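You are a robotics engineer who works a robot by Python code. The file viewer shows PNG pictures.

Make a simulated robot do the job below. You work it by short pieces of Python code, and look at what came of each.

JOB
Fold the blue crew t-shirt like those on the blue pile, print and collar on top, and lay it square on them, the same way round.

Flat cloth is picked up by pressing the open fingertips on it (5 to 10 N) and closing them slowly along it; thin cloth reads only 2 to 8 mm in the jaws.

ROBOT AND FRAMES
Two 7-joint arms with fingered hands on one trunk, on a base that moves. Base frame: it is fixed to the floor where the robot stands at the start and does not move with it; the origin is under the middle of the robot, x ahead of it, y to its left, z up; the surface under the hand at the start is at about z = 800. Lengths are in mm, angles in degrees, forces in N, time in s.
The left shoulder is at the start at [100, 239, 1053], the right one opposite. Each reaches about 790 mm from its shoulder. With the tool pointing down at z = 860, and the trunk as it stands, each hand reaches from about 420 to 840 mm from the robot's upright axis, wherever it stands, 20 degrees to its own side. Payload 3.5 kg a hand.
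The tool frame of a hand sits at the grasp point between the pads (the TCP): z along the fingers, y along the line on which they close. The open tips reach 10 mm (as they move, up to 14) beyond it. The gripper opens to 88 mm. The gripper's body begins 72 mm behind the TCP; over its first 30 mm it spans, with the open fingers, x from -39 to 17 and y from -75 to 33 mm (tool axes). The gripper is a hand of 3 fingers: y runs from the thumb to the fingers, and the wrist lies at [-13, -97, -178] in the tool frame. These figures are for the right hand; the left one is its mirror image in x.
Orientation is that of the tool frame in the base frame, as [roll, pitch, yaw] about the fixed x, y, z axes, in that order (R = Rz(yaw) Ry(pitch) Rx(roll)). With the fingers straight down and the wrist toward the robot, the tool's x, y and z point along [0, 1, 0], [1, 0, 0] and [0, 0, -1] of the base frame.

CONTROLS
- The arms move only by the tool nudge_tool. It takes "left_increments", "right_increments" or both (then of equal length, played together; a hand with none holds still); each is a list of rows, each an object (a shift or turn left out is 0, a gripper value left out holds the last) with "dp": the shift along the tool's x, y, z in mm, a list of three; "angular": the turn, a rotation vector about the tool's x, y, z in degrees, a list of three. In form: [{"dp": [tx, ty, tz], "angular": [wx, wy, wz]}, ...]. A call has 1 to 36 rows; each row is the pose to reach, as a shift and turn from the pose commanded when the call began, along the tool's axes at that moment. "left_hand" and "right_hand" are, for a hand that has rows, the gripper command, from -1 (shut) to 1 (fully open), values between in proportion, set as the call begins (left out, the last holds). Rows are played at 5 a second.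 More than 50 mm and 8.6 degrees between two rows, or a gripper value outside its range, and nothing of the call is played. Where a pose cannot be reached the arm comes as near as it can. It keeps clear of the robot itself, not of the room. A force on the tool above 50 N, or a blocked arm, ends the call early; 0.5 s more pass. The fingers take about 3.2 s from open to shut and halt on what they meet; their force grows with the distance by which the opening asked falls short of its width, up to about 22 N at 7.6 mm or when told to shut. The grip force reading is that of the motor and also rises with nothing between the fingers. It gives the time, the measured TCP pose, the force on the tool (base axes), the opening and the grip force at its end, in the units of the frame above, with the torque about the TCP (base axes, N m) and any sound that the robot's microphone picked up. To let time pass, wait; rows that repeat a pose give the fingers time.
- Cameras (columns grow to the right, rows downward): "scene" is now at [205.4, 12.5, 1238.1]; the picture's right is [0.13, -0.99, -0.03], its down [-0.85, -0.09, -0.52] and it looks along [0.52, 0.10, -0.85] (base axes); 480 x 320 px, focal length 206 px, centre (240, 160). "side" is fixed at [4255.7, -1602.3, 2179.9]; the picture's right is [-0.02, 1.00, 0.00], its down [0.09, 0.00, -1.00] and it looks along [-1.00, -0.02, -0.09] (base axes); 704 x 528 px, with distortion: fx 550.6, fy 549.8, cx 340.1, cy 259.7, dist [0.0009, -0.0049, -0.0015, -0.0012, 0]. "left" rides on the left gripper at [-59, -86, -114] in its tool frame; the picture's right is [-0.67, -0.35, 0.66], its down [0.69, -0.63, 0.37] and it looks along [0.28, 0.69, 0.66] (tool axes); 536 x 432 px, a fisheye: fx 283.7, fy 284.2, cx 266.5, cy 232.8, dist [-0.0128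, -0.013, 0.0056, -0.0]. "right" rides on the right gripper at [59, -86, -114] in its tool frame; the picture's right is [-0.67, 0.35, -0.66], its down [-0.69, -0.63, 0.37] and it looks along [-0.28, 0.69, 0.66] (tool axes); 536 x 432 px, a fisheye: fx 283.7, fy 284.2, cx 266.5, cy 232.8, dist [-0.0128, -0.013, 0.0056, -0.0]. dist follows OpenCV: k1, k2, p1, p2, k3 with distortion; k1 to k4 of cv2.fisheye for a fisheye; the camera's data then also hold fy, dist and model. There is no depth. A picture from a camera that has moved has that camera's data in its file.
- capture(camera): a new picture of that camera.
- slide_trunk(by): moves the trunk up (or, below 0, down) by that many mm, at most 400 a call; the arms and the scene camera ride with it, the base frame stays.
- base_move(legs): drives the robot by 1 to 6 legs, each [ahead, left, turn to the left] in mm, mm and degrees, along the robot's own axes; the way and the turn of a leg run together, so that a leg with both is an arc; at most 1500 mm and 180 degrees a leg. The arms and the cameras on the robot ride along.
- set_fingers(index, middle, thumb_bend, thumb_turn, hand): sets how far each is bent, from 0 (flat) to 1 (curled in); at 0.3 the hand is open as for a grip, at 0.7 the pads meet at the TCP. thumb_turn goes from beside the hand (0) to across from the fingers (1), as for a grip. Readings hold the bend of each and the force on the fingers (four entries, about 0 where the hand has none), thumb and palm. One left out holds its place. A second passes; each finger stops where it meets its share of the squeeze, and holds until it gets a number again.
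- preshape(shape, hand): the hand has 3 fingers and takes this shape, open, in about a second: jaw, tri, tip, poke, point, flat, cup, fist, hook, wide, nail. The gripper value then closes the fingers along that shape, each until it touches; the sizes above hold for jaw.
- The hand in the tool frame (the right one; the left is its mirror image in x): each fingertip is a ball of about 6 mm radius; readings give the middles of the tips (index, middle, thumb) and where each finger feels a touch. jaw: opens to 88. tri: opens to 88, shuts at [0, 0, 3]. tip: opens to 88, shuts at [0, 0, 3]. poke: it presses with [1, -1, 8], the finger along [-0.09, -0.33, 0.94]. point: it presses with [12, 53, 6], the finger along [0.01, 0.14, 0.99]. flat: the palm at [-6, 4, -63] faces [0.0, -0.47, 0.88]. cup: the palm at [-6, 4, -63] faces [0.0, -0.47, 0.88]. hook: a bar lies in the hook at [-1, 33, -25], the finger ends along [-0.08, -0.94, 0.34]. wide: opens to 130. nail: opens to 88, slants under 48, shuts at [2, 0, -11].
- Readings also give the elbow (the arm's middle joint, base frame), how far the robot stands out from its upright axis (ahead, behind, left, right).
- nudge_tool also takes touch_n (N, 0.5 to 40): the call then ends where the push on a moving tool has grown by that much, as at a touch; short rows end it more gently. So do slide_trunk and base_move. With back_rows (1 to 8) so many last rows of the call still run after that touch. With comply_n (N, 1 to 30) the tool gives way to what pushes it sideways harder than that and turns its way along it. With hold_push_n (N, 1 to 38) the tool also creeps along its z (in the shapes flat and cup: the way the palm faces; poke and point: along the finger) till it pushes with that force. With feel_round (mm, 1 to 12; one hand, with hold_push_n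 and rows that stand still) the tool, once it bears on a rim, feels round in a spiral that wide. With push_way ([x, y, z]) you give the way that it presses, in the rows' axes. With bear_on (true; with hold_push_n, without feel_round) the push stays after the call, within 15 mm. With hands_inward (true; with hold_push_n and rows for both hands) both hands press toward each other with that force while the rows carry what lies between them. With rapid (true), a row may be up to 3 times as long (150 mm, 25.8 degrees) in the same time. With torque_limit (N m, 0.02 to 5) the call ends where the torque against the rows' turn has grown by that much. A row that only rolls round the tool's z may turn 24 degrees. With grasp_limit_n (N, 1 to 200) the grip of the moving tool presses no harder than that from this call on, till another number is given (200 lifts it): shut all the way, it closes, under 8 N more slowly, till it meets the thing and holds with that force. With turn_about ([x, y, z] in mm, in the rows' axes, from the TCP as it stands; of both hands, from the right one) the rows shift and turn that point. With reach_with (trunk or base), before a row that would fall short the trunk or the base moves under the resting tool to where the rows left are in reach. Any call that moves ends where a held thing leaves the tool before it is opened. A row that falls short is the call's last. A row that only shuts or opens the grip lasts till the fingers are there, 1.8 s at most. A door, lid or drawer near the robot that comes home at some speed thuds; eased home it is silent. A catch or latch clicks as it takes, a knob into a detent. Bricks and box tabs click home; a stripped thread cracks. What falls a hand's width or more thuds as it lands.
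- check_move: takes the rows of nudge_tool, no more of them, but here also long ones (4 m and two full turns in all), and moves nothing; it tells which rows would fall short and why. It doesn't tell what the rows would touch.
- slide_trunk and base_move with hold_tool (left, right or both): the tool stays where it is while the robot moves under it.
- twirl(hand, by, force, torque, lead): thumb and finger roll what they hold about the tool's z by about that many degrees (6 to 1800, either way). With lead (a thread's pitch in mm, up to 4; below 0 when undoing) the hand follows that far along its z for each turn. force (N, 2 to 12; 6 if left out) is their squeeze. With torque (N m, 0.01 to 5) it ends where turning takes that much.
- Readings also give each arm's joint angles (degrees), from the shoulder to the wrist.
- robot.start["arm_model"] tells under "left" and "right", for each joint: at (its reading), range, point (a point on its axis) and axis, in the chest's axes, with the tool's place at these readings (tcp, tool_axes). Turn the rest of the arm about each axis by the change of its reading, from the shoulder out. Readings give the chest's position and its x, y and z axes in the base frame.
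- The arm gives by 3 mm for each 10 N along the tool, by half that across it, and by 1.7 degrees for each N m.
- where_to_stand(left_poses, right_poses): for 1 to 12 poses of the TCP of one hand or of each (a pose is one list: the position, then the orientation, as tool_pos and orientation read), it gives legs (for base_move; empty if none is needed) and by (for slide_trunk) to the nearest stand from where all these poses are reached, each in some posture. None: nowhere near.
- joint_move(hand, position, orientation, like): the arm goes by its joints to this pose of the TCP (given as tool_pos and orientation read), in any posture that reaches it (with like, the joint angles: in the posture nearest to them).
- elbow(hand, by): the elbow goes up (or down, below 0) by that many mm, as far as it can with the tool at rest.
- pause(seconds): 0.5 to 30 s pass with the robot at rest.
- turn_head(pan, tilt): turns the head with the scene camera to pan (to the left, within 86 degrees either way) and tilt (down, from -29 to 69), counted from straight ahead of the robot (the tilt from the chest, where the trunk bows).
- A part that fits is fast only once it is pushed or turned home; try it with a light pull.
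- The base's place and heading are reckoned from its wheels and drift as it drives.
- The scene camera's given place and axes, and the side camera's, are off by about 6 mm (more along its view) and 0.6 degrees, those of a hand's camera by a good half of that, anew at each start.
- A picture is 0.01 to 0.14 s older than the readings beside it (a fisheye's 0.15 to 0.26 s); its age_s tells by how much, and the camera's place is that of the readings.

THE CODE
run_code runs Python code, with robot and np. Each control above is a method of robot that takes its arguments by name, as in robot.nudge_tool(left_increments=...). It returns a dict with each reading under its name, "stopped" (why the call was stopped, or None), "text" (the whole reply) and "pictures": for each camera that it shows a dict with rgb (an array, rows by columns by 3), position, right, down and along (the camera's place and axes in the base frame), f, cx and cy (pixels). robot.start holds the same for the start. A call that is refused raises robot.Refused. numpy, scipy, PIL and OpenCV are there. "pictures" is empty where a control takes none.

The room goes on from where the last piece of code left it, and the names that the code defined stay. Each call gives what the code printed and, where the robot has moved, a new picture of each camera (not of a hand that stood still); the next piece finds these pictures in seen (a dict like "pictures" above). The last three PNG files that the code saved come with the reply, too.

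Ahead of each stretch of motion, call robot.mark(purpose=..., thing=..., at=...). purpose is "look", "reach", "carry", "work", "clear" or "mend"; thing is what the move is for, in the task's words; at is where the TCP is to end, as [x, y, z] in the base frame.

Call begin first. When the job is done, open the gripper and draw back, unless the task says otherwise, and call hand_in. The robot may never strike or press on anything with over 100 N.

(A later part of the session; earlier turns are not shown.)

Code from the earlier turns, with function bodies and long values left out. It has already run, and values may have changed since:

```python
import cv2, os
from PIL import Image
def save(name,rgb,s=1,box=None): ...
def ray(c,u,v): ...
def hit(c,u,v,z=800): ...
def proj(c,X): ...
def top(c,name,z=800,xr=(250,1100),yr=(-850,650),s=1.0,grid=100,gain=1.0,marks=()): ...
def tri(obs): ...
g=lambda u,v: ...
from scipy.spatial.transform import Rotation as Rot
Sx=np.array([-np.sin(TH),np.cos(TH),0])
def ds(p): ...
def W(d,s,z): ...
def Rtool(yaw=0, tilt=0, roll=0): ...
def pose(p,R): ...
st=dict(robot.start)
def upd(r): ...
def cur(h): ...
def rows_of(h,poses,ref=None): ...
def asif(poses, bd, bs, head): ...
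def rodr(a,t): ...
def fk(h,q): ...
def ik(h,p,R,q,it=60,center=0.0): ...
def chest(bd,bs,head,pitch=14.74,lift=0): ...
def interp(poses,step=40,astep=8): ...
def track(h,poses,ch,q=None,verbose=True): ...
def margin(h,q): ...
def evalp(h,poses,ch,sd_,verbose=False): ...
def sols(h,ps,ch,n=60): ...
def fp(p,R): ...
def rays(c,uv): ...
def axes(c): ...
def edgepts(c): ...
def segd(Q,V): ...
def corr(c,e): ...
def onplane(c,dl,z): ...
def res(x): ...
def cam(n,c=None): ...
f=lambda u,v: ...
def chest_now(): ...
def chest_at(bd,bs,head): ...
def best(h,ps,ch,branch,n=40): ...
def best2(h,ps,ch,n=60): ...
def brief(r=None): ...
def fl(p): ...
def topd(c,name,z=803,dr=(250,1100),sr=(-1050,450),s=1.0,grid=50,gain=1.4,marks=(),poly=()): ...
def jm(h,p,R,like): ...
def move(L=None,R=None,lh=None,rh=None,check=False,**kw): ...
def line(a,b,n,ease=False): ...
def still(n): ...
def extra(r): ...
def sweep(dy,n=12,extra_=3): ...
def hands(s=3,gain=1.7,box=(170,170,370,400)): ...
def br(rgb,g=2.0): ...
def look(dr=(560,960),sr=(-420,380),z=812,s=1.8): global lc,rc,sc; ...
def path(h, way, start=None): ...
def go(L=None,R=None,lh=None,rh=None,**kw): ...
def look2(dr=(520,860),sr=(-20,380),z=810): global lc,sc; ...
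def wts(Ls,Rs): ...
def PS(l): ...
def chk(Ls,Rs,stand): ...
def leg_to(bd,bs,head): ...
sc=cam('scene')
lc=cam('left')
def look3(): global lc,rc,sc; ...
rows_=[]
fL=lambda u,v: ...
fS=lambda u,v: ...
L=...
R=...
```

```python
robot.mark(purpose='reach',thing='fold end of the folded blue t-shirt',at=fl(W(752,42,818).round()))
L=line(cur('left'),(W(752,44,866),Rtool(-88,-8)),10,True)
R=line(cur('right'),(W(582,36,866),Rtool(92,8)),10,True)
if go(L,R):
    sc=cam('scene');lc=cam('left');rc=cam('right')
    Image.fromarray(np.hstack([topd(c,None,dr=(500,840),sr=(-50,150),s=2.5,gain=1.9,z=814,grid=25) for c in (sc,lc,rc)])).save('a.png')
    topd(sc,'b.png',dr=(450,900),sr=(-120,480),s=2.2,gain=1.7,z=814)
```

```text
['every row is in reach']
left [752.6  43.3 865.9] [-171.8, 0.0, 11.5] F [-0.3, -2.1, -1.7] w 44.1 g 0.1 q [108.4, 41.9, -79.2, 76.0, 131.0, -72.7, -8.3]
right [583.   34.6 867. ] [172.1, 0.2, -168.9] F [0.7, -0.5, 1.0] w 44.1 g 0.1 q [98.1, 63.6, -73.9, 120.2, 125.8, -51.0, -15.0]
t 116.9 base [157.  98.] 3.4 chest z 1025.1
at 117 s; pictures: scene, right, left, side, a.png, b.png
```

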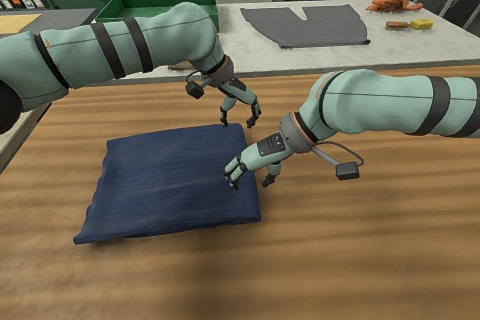

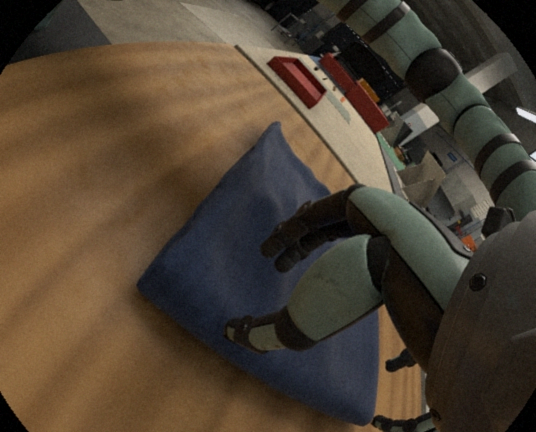

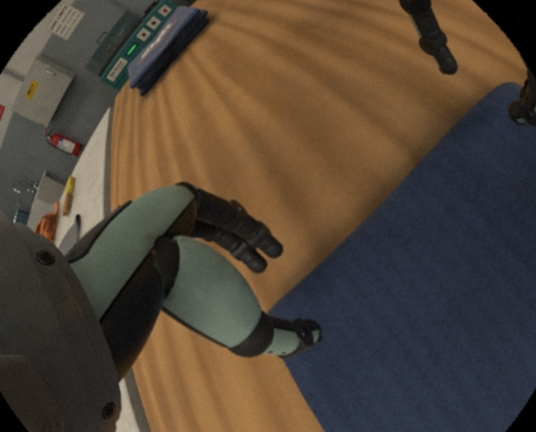

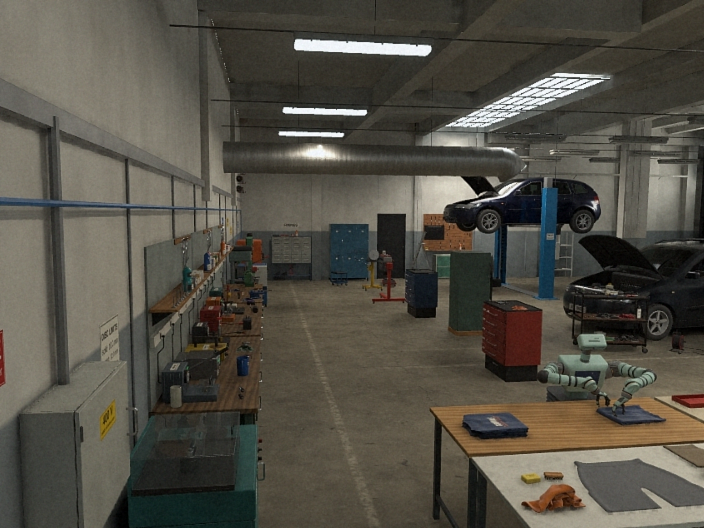

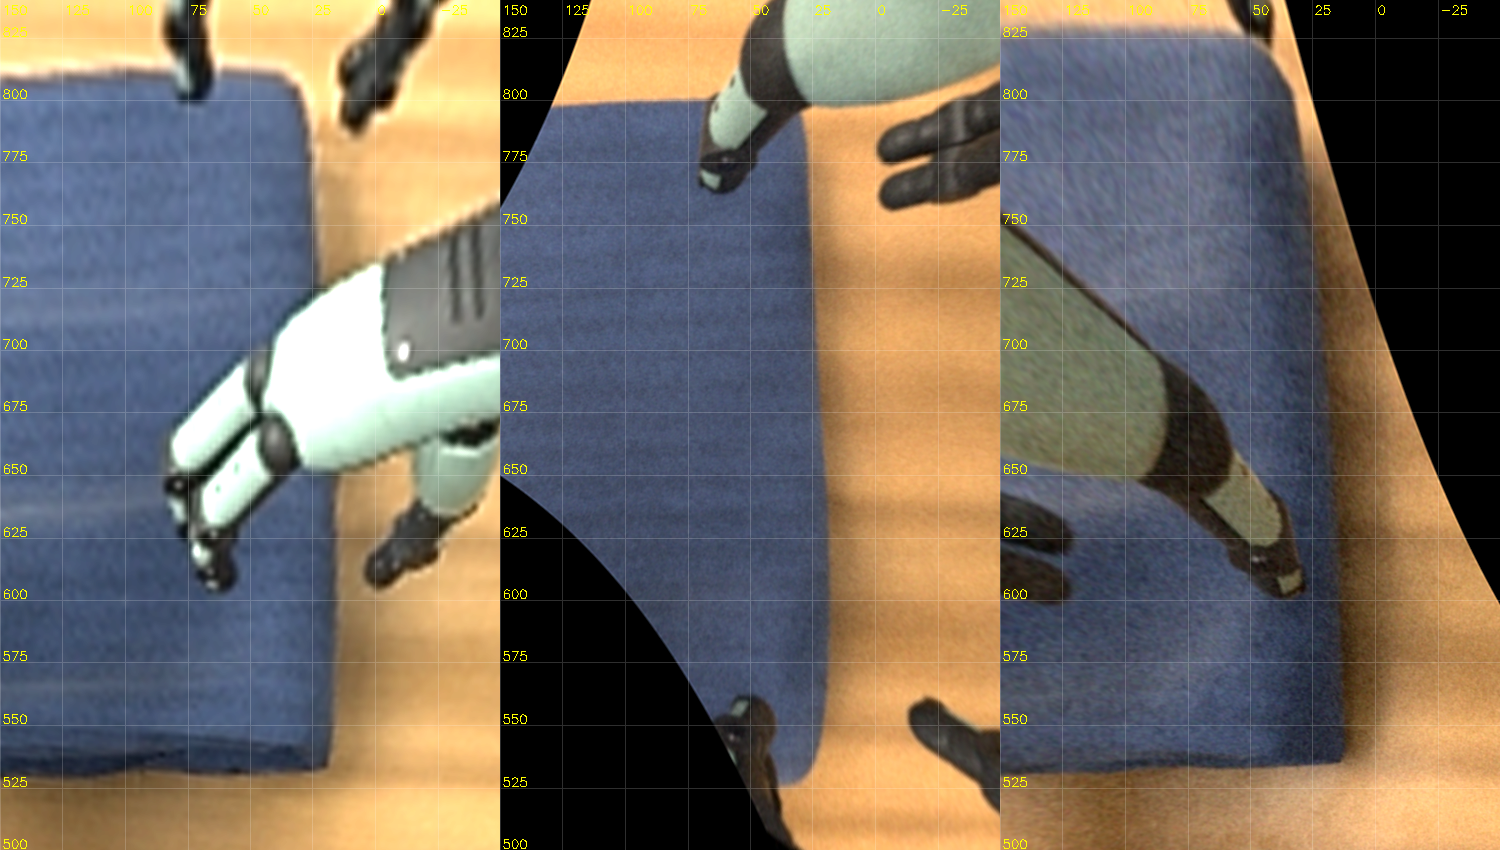

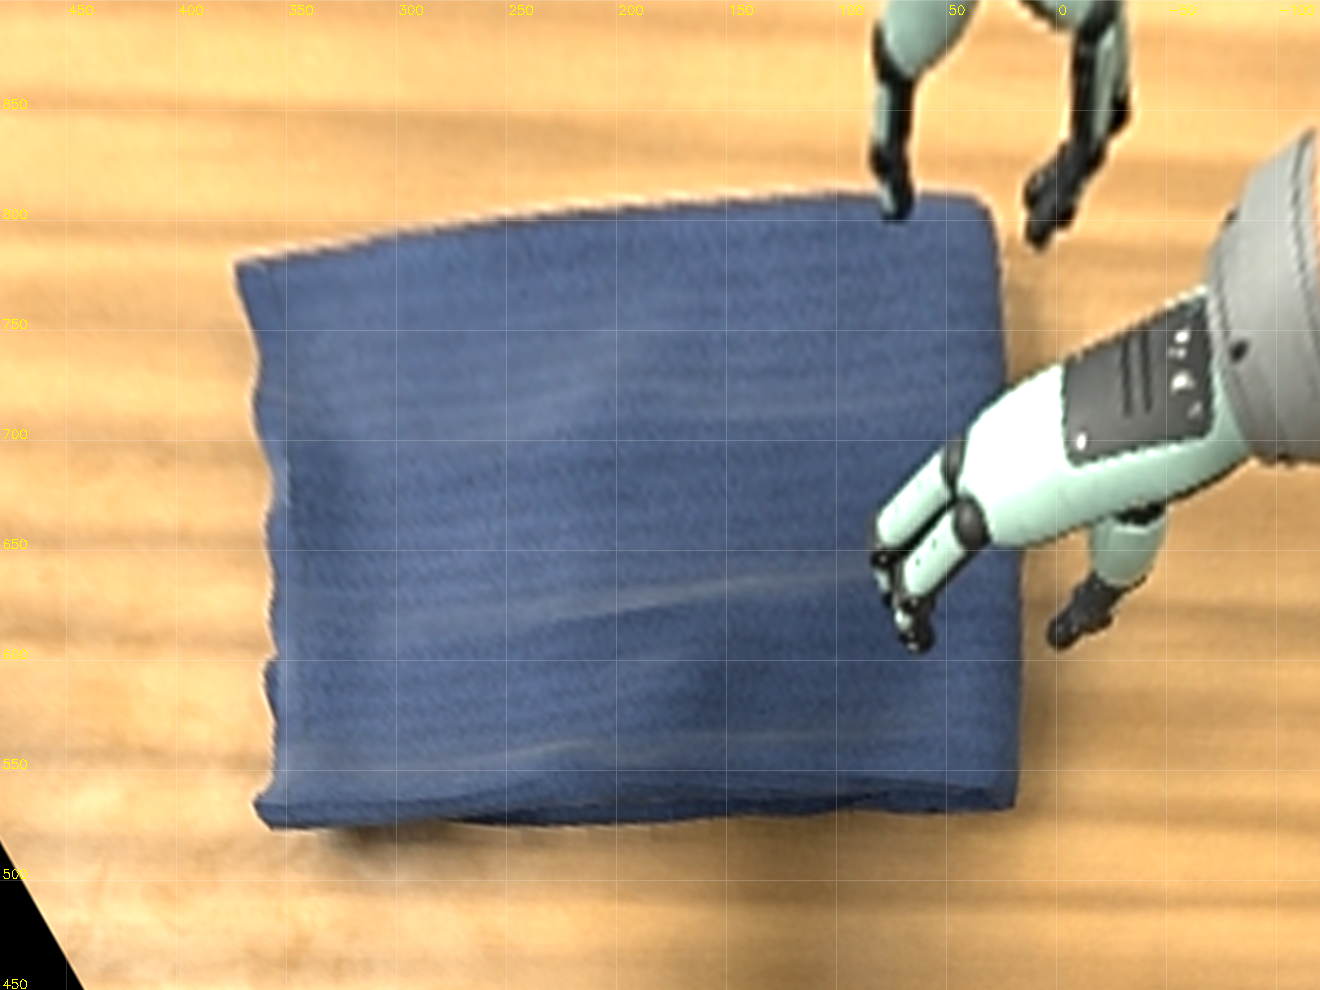

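```python
L=line(cur('left'),(W(750,44,824),Rtool(-88,-8)),4,True)
R=line(cur('right'),(W(580,35,824),Rtool(92,8)),4,True)
if go(L,R):
    r=upd(robot.nudge_tool(left_increments=still(6),right_increments=still(6),hold_push_n=7));brief(r)
    hands(box=(190,180,420,410));os.rename('h.png','h0.png')
    if min(st['left_ft_force'][2],st['right_ft_force'][2])>3:
        r=upd(robot.nudge_tool(left_increments=sweep(-14,8,4),right_increments=sweep(24,8,4),left_hand=-1,right_hand=-1,hold_push_n=7));brief(r);extra(r)
hands(box=(190,180,420,410))
save('a.png',br(cam('scene')['rgb'],1.7),8,(170,100,330,240))
```

```text
['every row is in reach']
left [749.4  44.1 824.1] [-172.2, 0.1, 11.0] F [-1.0, -1.2, -1.2] w 44.1 g 0.0 q [104.8, 41.3, -81.0, 77.1, 127.6, -67.4, -11.2]
right [579.6  35.2 824.2] [172.1, 0.2, -168.9] F [0.3, -0.3, -0.4] w 44.1 g 0.2 q [93.1, 61.8, -76.0, 120.3, 118.7, -47.3, -16.2]
t 118.1 base [157.  98.] 3.4 chest z 1024.9
left [749.8  45.2 813.9] [-172.4, 0.1, 11.0] F [0.5, -1.3, 5.7] w 44.1 g 0.1 q [103.5, 41.0, -80.9, 76.7, 126.6, -66.5, -12.0]
right [579.9  36.3 814.5] [171.9, 0.3, -168.9] F [1.3, -0.1, 2.7] w 43.7 g 0.0 q [91.9, 61.0, -76.4, 119.7, 117.3, -46.6, -16.8]
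t 119.9 base [157.  98.] 3.4 chest z 1025.1
at 121 s; pictures: scene, right, left, side, h0.png, h.png, a.png
```

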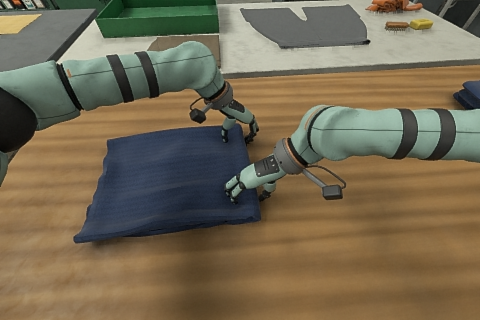

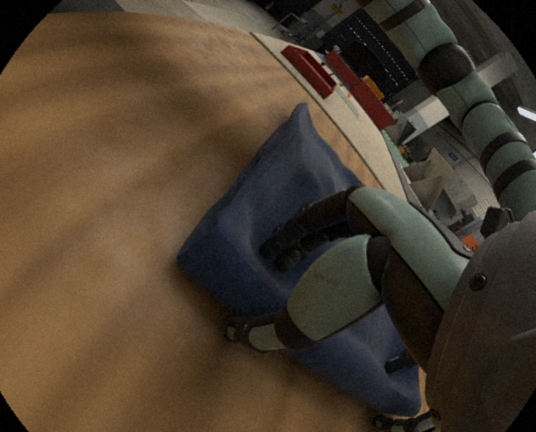

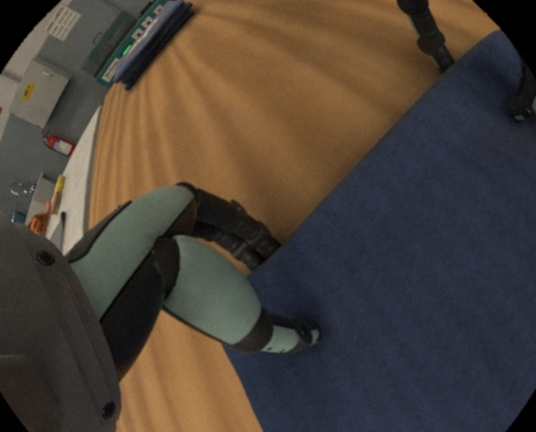

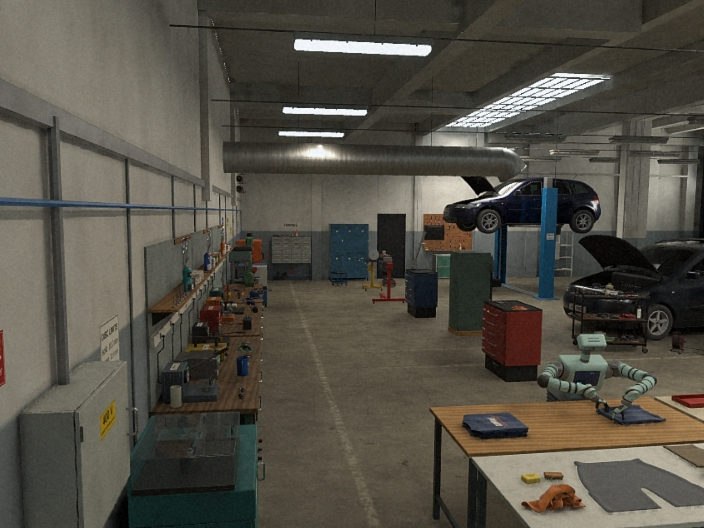

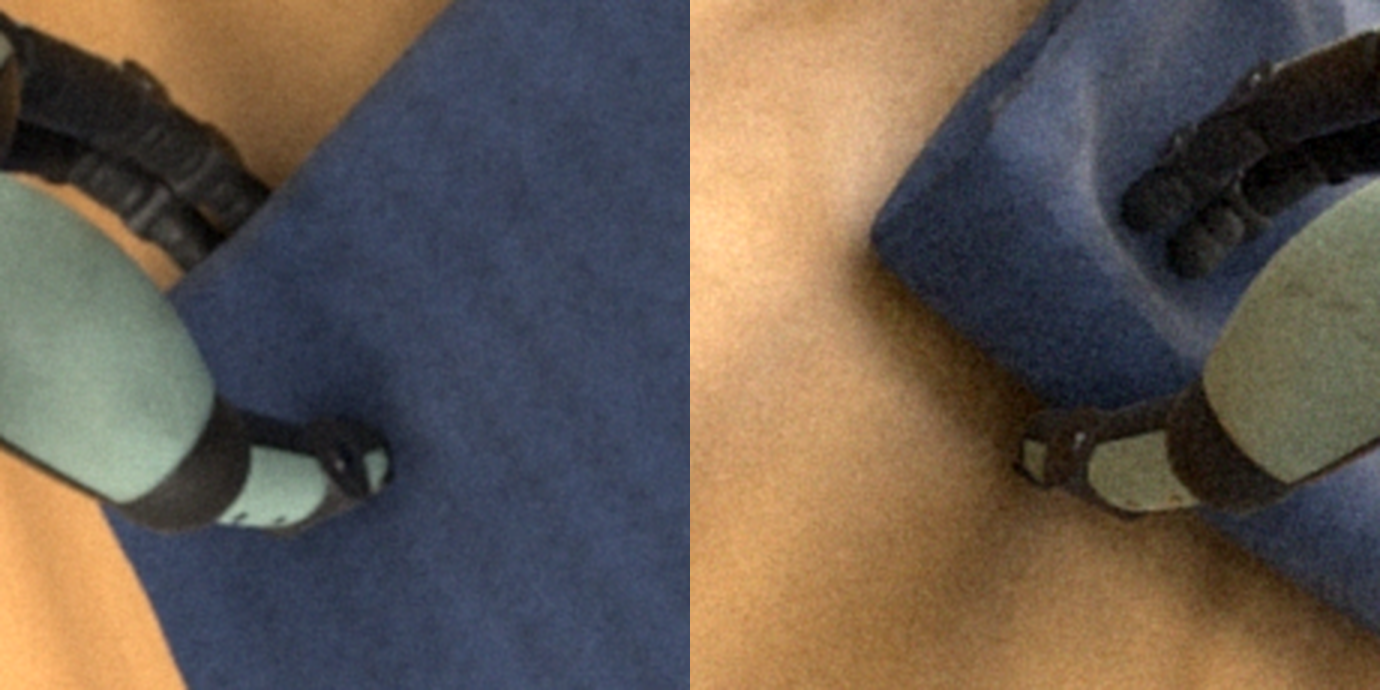

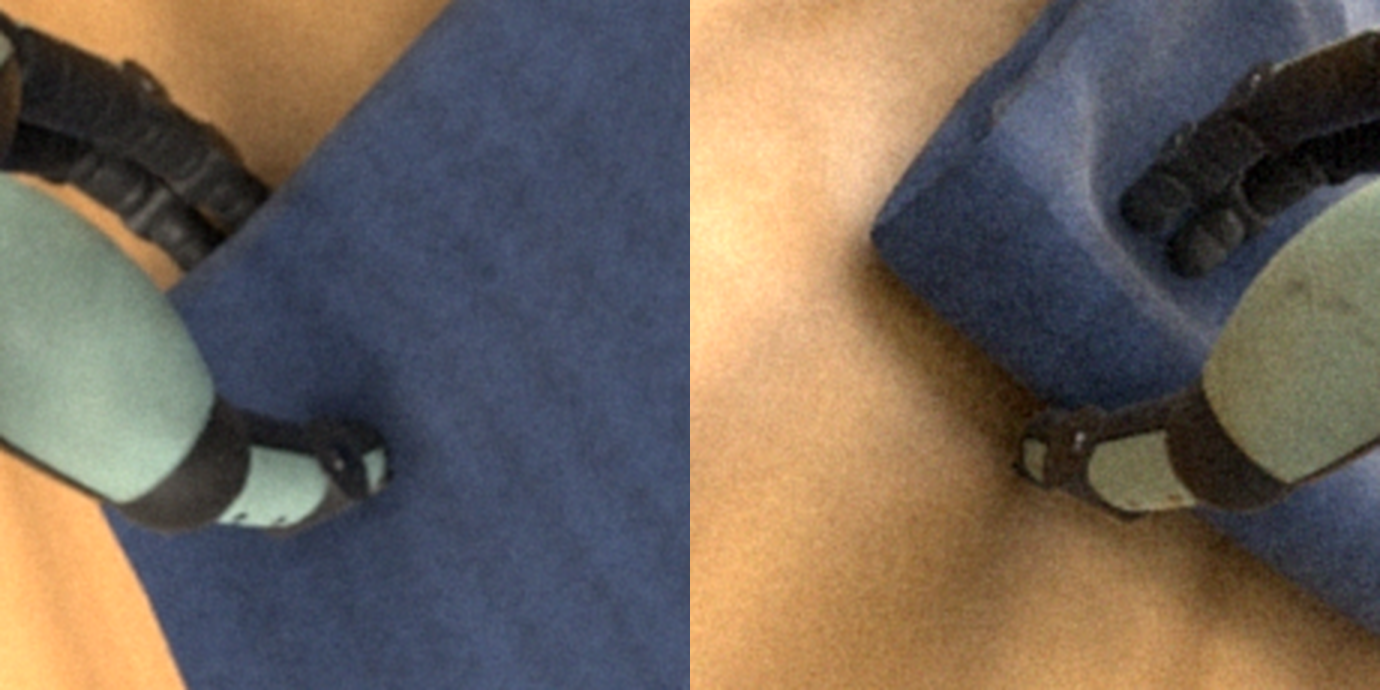

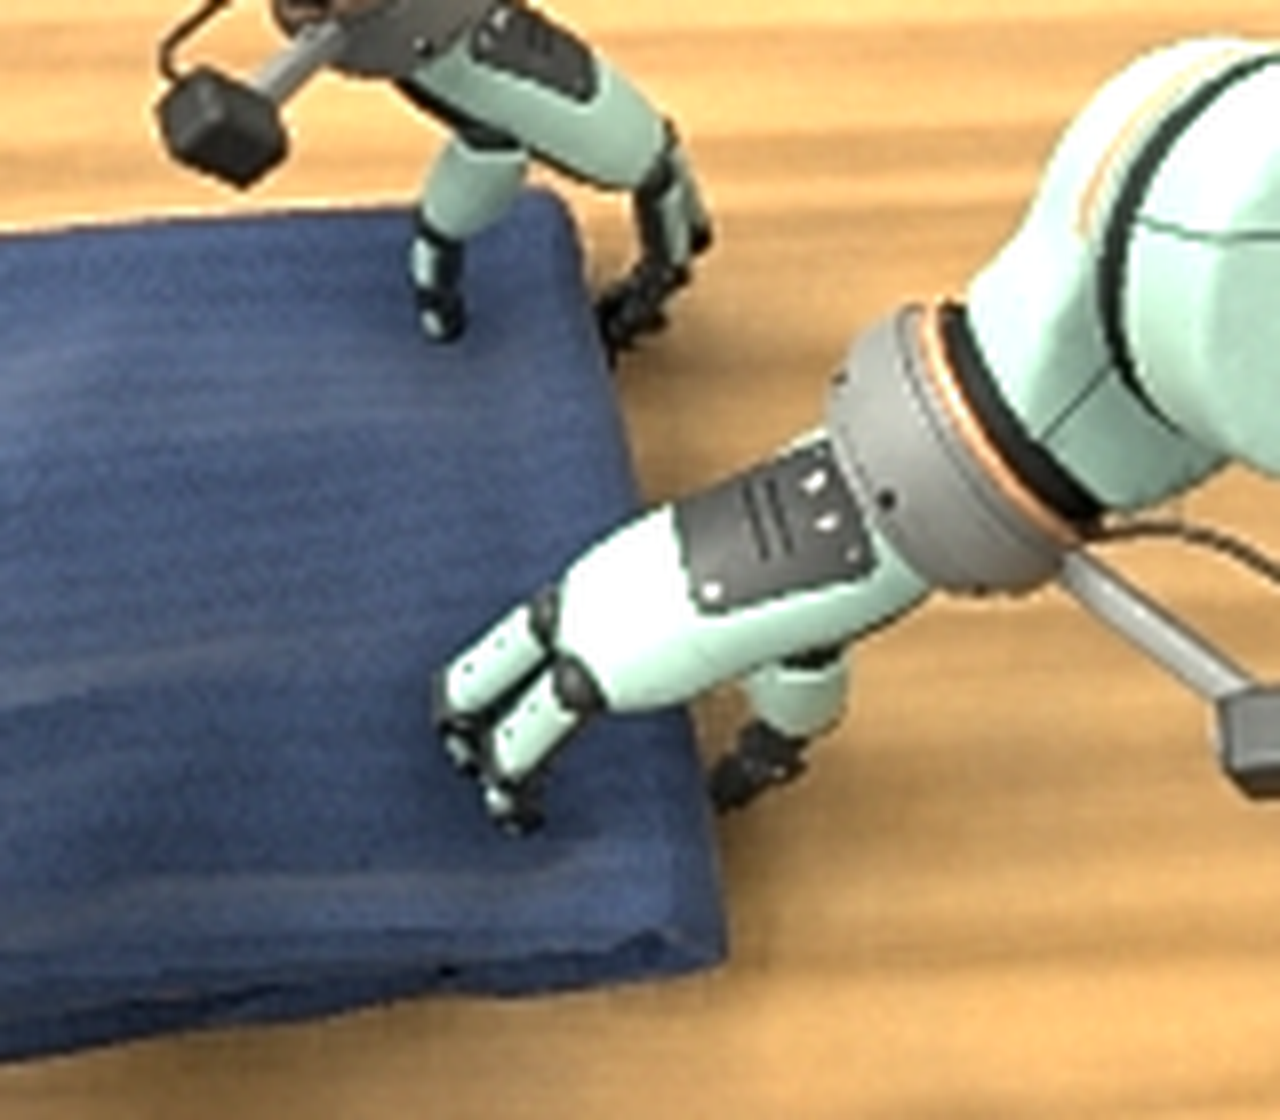

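```python
r=upd(robot.nudge_tool(left_increments=sweep(-14,8,4),right_increments=sweep(24,8,4),left_hand=-1,right_hand=-1,hold_push_n=7));brief(r);extra(r)
hands(box=(190,180,420,410))
save('a.png',br(cam('scene')['rgb'],1.7),8,(170,100,330,240))
```

```text
left [748.9  60.2 814.3] [-172.0, 0.0, 11.1] F [-0.4, -1.7, 6.8] w 0.0 g 22.3 q [102.9, 43.4, -80.7, 78.8, 126.5, -66.9, -12.1]
right [578.7  60.8 816.2] [172.0, 0.3, -168.9] F [1.4, -2.8, 6.1] w 2.7 g 22.3 q [94.0, 56.9, -77.4, 118.7, 113.7, -45.7, -11.9]
t 124.3 base [157.  98.] 3.4 chest z 1025.1
left_mean force: [-0.31, -2.34, 6.13]
left_finger forces: [0.0, 0.1, 0.1, 0.0, 0.0, 0.0]
left_fingertips: [[-4.8, -1.6, 1.9], [9.7, 1.4, 3.0], [-0.3, -15.4, 1.8]]
right_mean force: [1.52, -2.5, 5.85]
right_finger forces: [0.0, 0.0, 0.1, 0.1, 0.0, 0.0]
right_fingertips: [[5.2, 3.7, 3.4], [-7.7, 7.5, 2.3], [-0.8, -12.8, 3.4]]
left joints allow a turn about the tool's z of: [60.0, -100.0]
right joints allow a turn about the tool's z of: [110.0, -100.0]
at 124 s; pictures: scene, right, left, side, h.png, a.png
```

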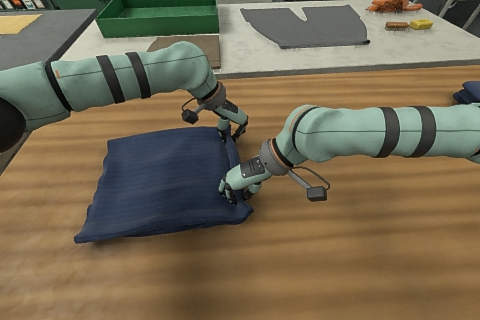

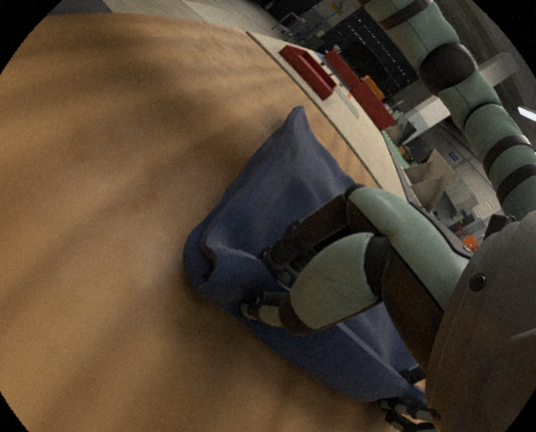

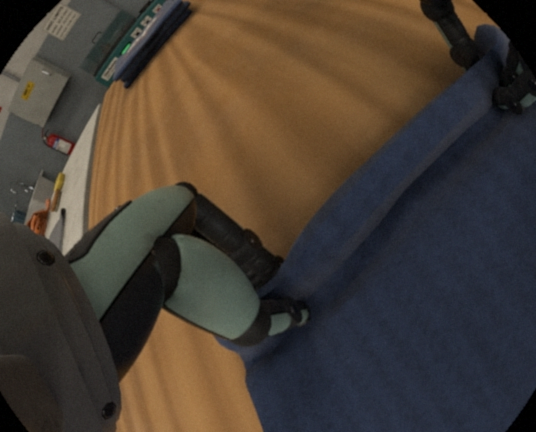

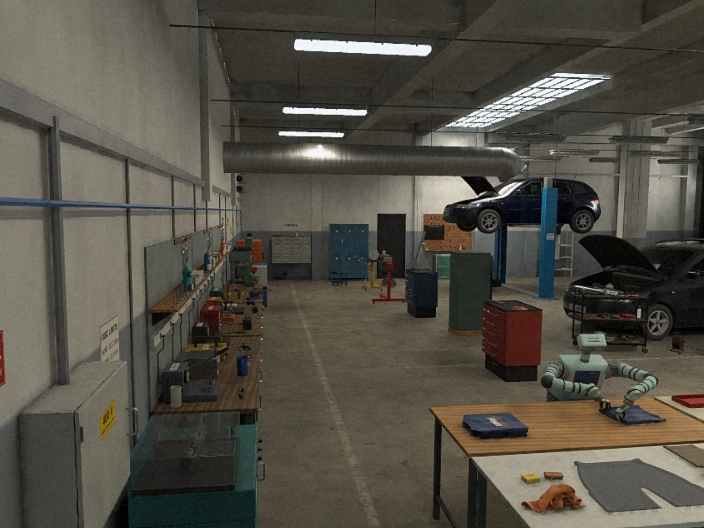

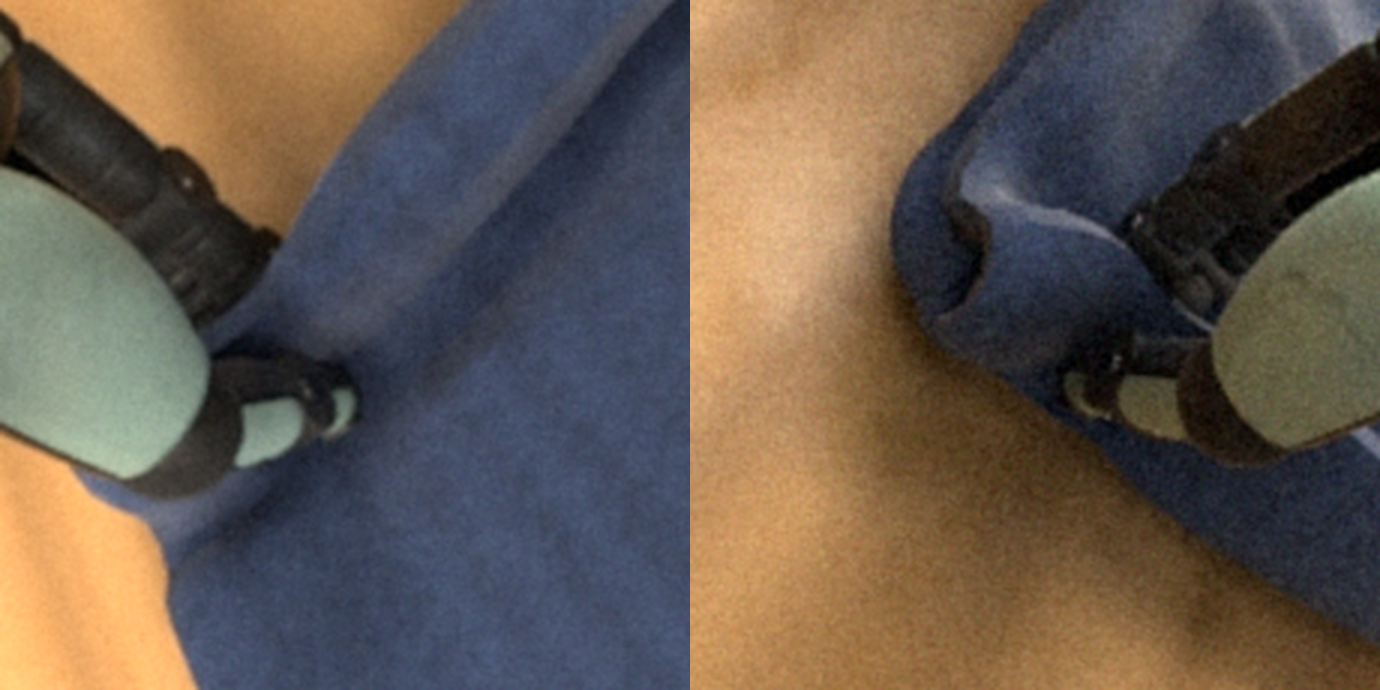

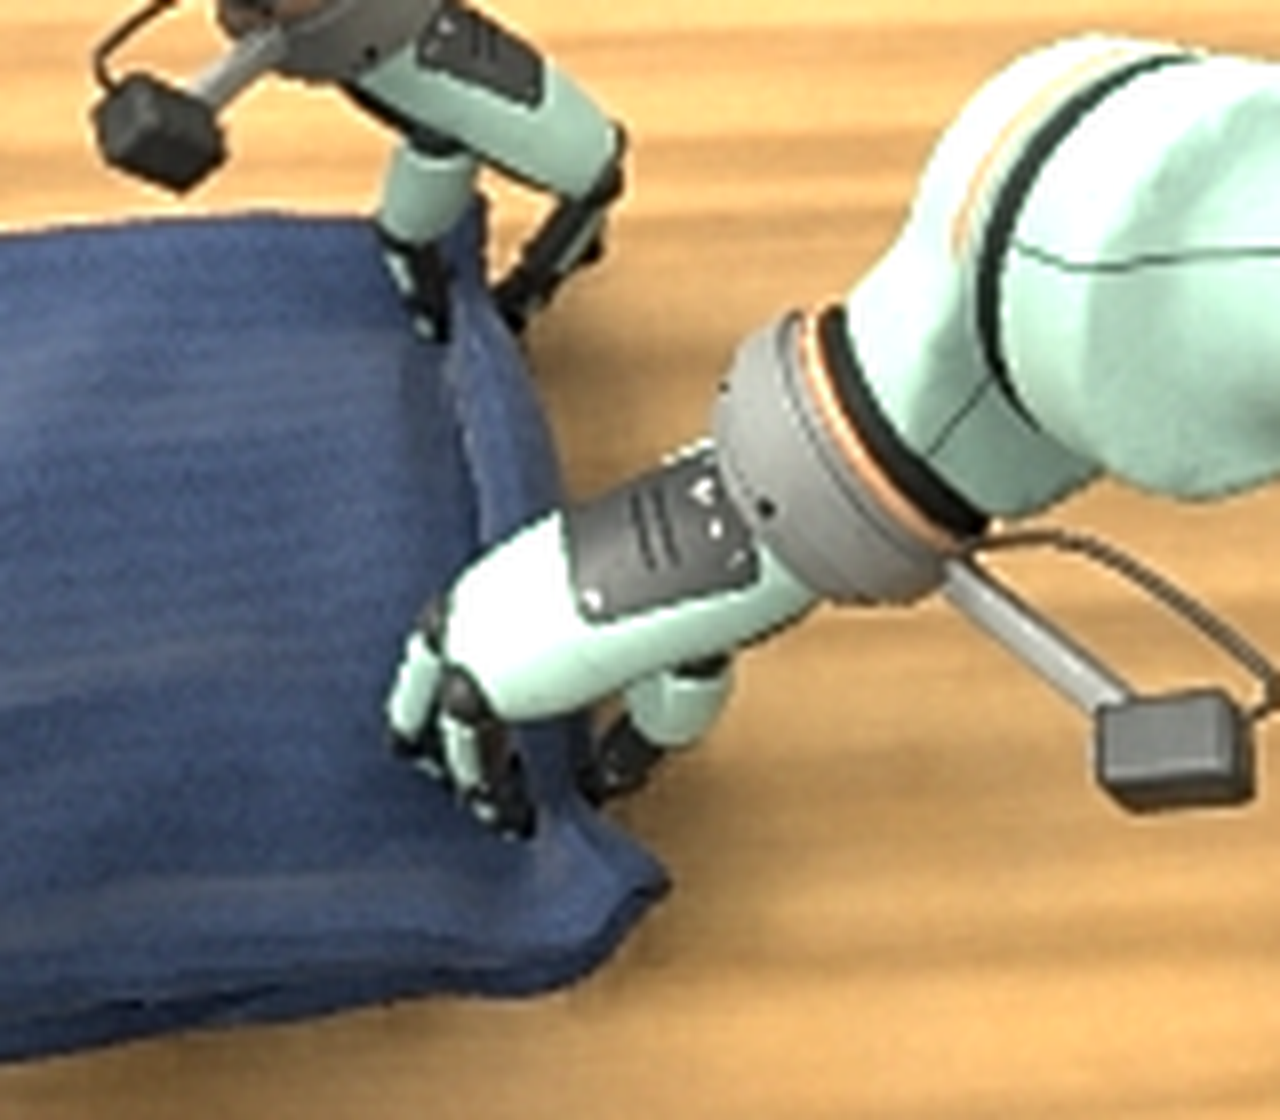

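```python
robot.mark(purpose='carry',thing='folded blue t-shirt onto the blue pile',at=fl(W(830,-680,880).round()))
STAND=(178,-770,-8)
eL=asif(PS([(830,-1005,1185,-90,50)]),*STAND)[0];eR=asif(PS([(660,-995,1185,90,20)]),*STAND)[0]
print(ds(eL[0]).round(),ds(eR[0]).round())
def liftpath(a,b,n):
    rv=Rot.from_matrix(a[1].T@b[1]).as_rotvec();out=[]
    for k in range(1,n+1):
        t=k/n;t=0.35*t+0.65*(3*t*t-2*t**3)
        p=a[0]+(b[0]-a[0])*t**2.5+Sx*70*np.sin(np.pi*t);p[2]=a[0][2]+(b[0][2]-a[0][2])*t
        out.append((p,a[1]@Rot.from_rotvec(rv*t**1.5).as_matrix()))
    return out
L=liftpath(cur('left'),eL,24);R=liftpath(cur('right'),eR,24)
print([round(float(np.linalg.norm(a[0]-b[0]))) for a,b in zip(L,R)])
if go(L,R): look3()
```

```text
[ 842.   -4. 1185.] [ 674.  -28. 1185.]
[170, 170, 170, 170, 170, 170, 170, 170, 170, 170, 170, 170, 170, 170, 170, 170, 170, 170, 170, 170, 170, 170, 170, 170]
['right hand would fall short: row 23, 24 (row 23: joint 5 at its end (1 is at the shoulder); short by 4.0 mm and 0.0 degrees; another posture of the arm reaches the last pose; with reach_with the robot looks for a place from which the rows are in reach)']
at 124 s; pictures: scene, side
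```

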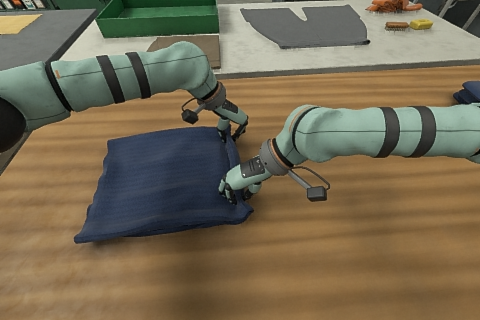

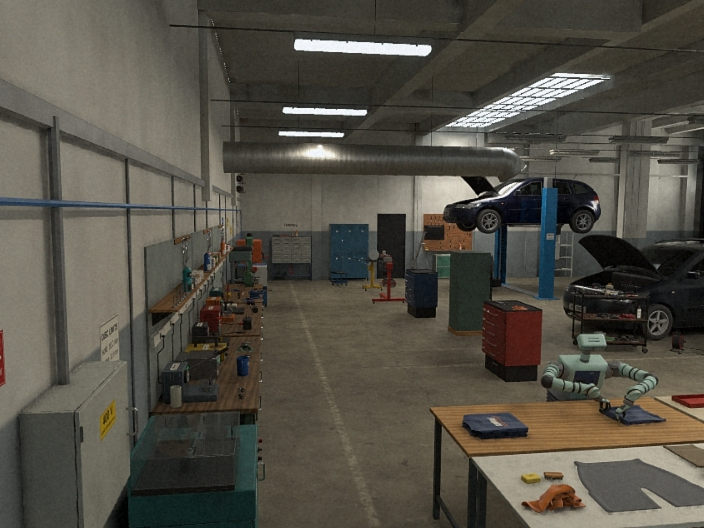

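```python
for tr in (26,32,40):
  for endt,ends in ((0,-685),(-15,-685),(-25,-680)):
    eL=asif(PS([(830,-1005,1185,-90,50)]),*STAND)[0];eR=asif(PS([(660,-995,1185,90,tr)]),*STAND)[0]
    L=liftpath(cur('left'),eL,12)+asif(PS([(830,-900,1100,-90,42),(830,-790,1000,-90,35),(830,ends,890,-90,25),(830,ends+60,900,-90,25)]),*STAND)
    R=liftpath(cur('right'),eR,12)+asif(PS([(660,-890,1100,90,tr*.7),(660,-780,1000,90,tr*.3+endt*.3),(660,ends+10,890,90,endt),(660,ends+60,900,90,endt)]),*STAND)
    print(tr,endt,end=' ');move(L,R,check=True)
```

```text
26 0 ['every row is in reach']
26 -15 ["right hand would fall short: row 16 (row 16: the arm would meet the robot's body; short by 49.0 mm and 0.0 degrees; no clear posture reaches the last pose from here; it does with the base 71.0 mm ahead and 71.0 to the left; it does with the tool turned by [27.0, -12.0, 5.0] degrees about the base axes; with reach_with the robot looks for a place from which the rows are in reach)"]
26 -25 ["right hand would fall short: row 15, 16 (row 15: the arm would meet the robot's body; short by 35.0 mm and 6.0 degrees; no clear posture reaches the last pose from here; it does with the base 0.0 mm ahead and 100.0 to the left; with reach_with the robot looks for a place from which the rows are in reach)"]
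32 0 ['every row is in reach']
32 -15 ["right hand would fall short: row 16 (row 16: the arm would meet the robot's body; short by 49.0 mm and 0.0 degrees; no clear posture reaches the last pose from here; it does with the base 71.0 mm ahead and 71.0 to the left; it does with the tool turned by [27.0, -12.0, 5.0] degrees about the base axes; with reach_with the robot looks for a place from which the rows are in reach)"]
32 -25 ["right hand would fall short: row 15, 16 (row 15: the arm would meet the robot's body; short by 34.0 mm and 6.0 degrees; no clear posture reaches the last pose from here; it does with the base 0.0 mm ahead and 100.0 to the left; with reach_with the robot looks for a place from which the rows are in reach)"]
40 0 ['every row is in reach']
40 -15 ["right hand would fall short: row 16 (row 16: the arm would meet the robot's body; short by 48.0 mm and 0.0 degrees; no clear posture reaches the last pose from here; it does with the base 71.0 mm ahead and 71.0 to the left; it does with the tool turned by [27.0, -12.0, 5.0] degrees about the base axes; with reach_with the robot looks for a place from which the rows are in reach)"]
40 -25 ["right hand would fall short: row 15, 16 (row 15: the arm would meet the robot's body; short by 32.0 mm and 6.0 degrees; no clear posture reaches the last pose from here; it does with the base 0.0 mm ahead and 100.0 to the left; with reach_with the robot looks for a place from which the rows are in reach)"]
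at 124 s; pictures: scene, side
```

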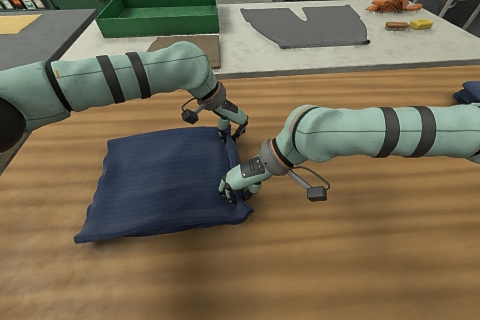

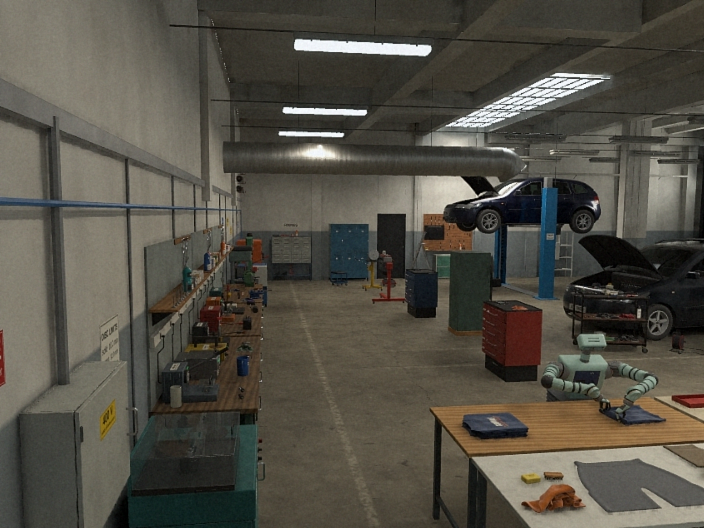

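```python
eL=asif(PS([(830,-1005,1185,-90,50)]),*STAND)[0];eR=asif(PS([(660,-995,1185,90,28)]),*STAND)[0]
L=liftpath(cur('left'),eL,24);R=liftpath(cur('right'),eR,24)
if go(L,R): look3()
```

```text
['every row is in reach']
left [ 841.4   -2.3 1181.6] [129.6, -0.2, 20.3] F [0.9, -2.5, -1.1] w 0.0 g 21.8 q [109.5, 37.2, -39.9, 51.0, 142.2, -58.4, -29.3]
right [ 675.   -27.3 1182.5] [152.2, -0.2, -159.6] F [-0.1, 0.3, 0.2] w 0.0 g 22.0 q [105.3, 35.9, -7.2, 63.0, 163.8, -133.8, 15.3]
t 130.4 base [157.  98.] 3.4 chest z 1025.1
at 132 s; pictures: scene, right, left, side, a.png, b.png, c.png
```

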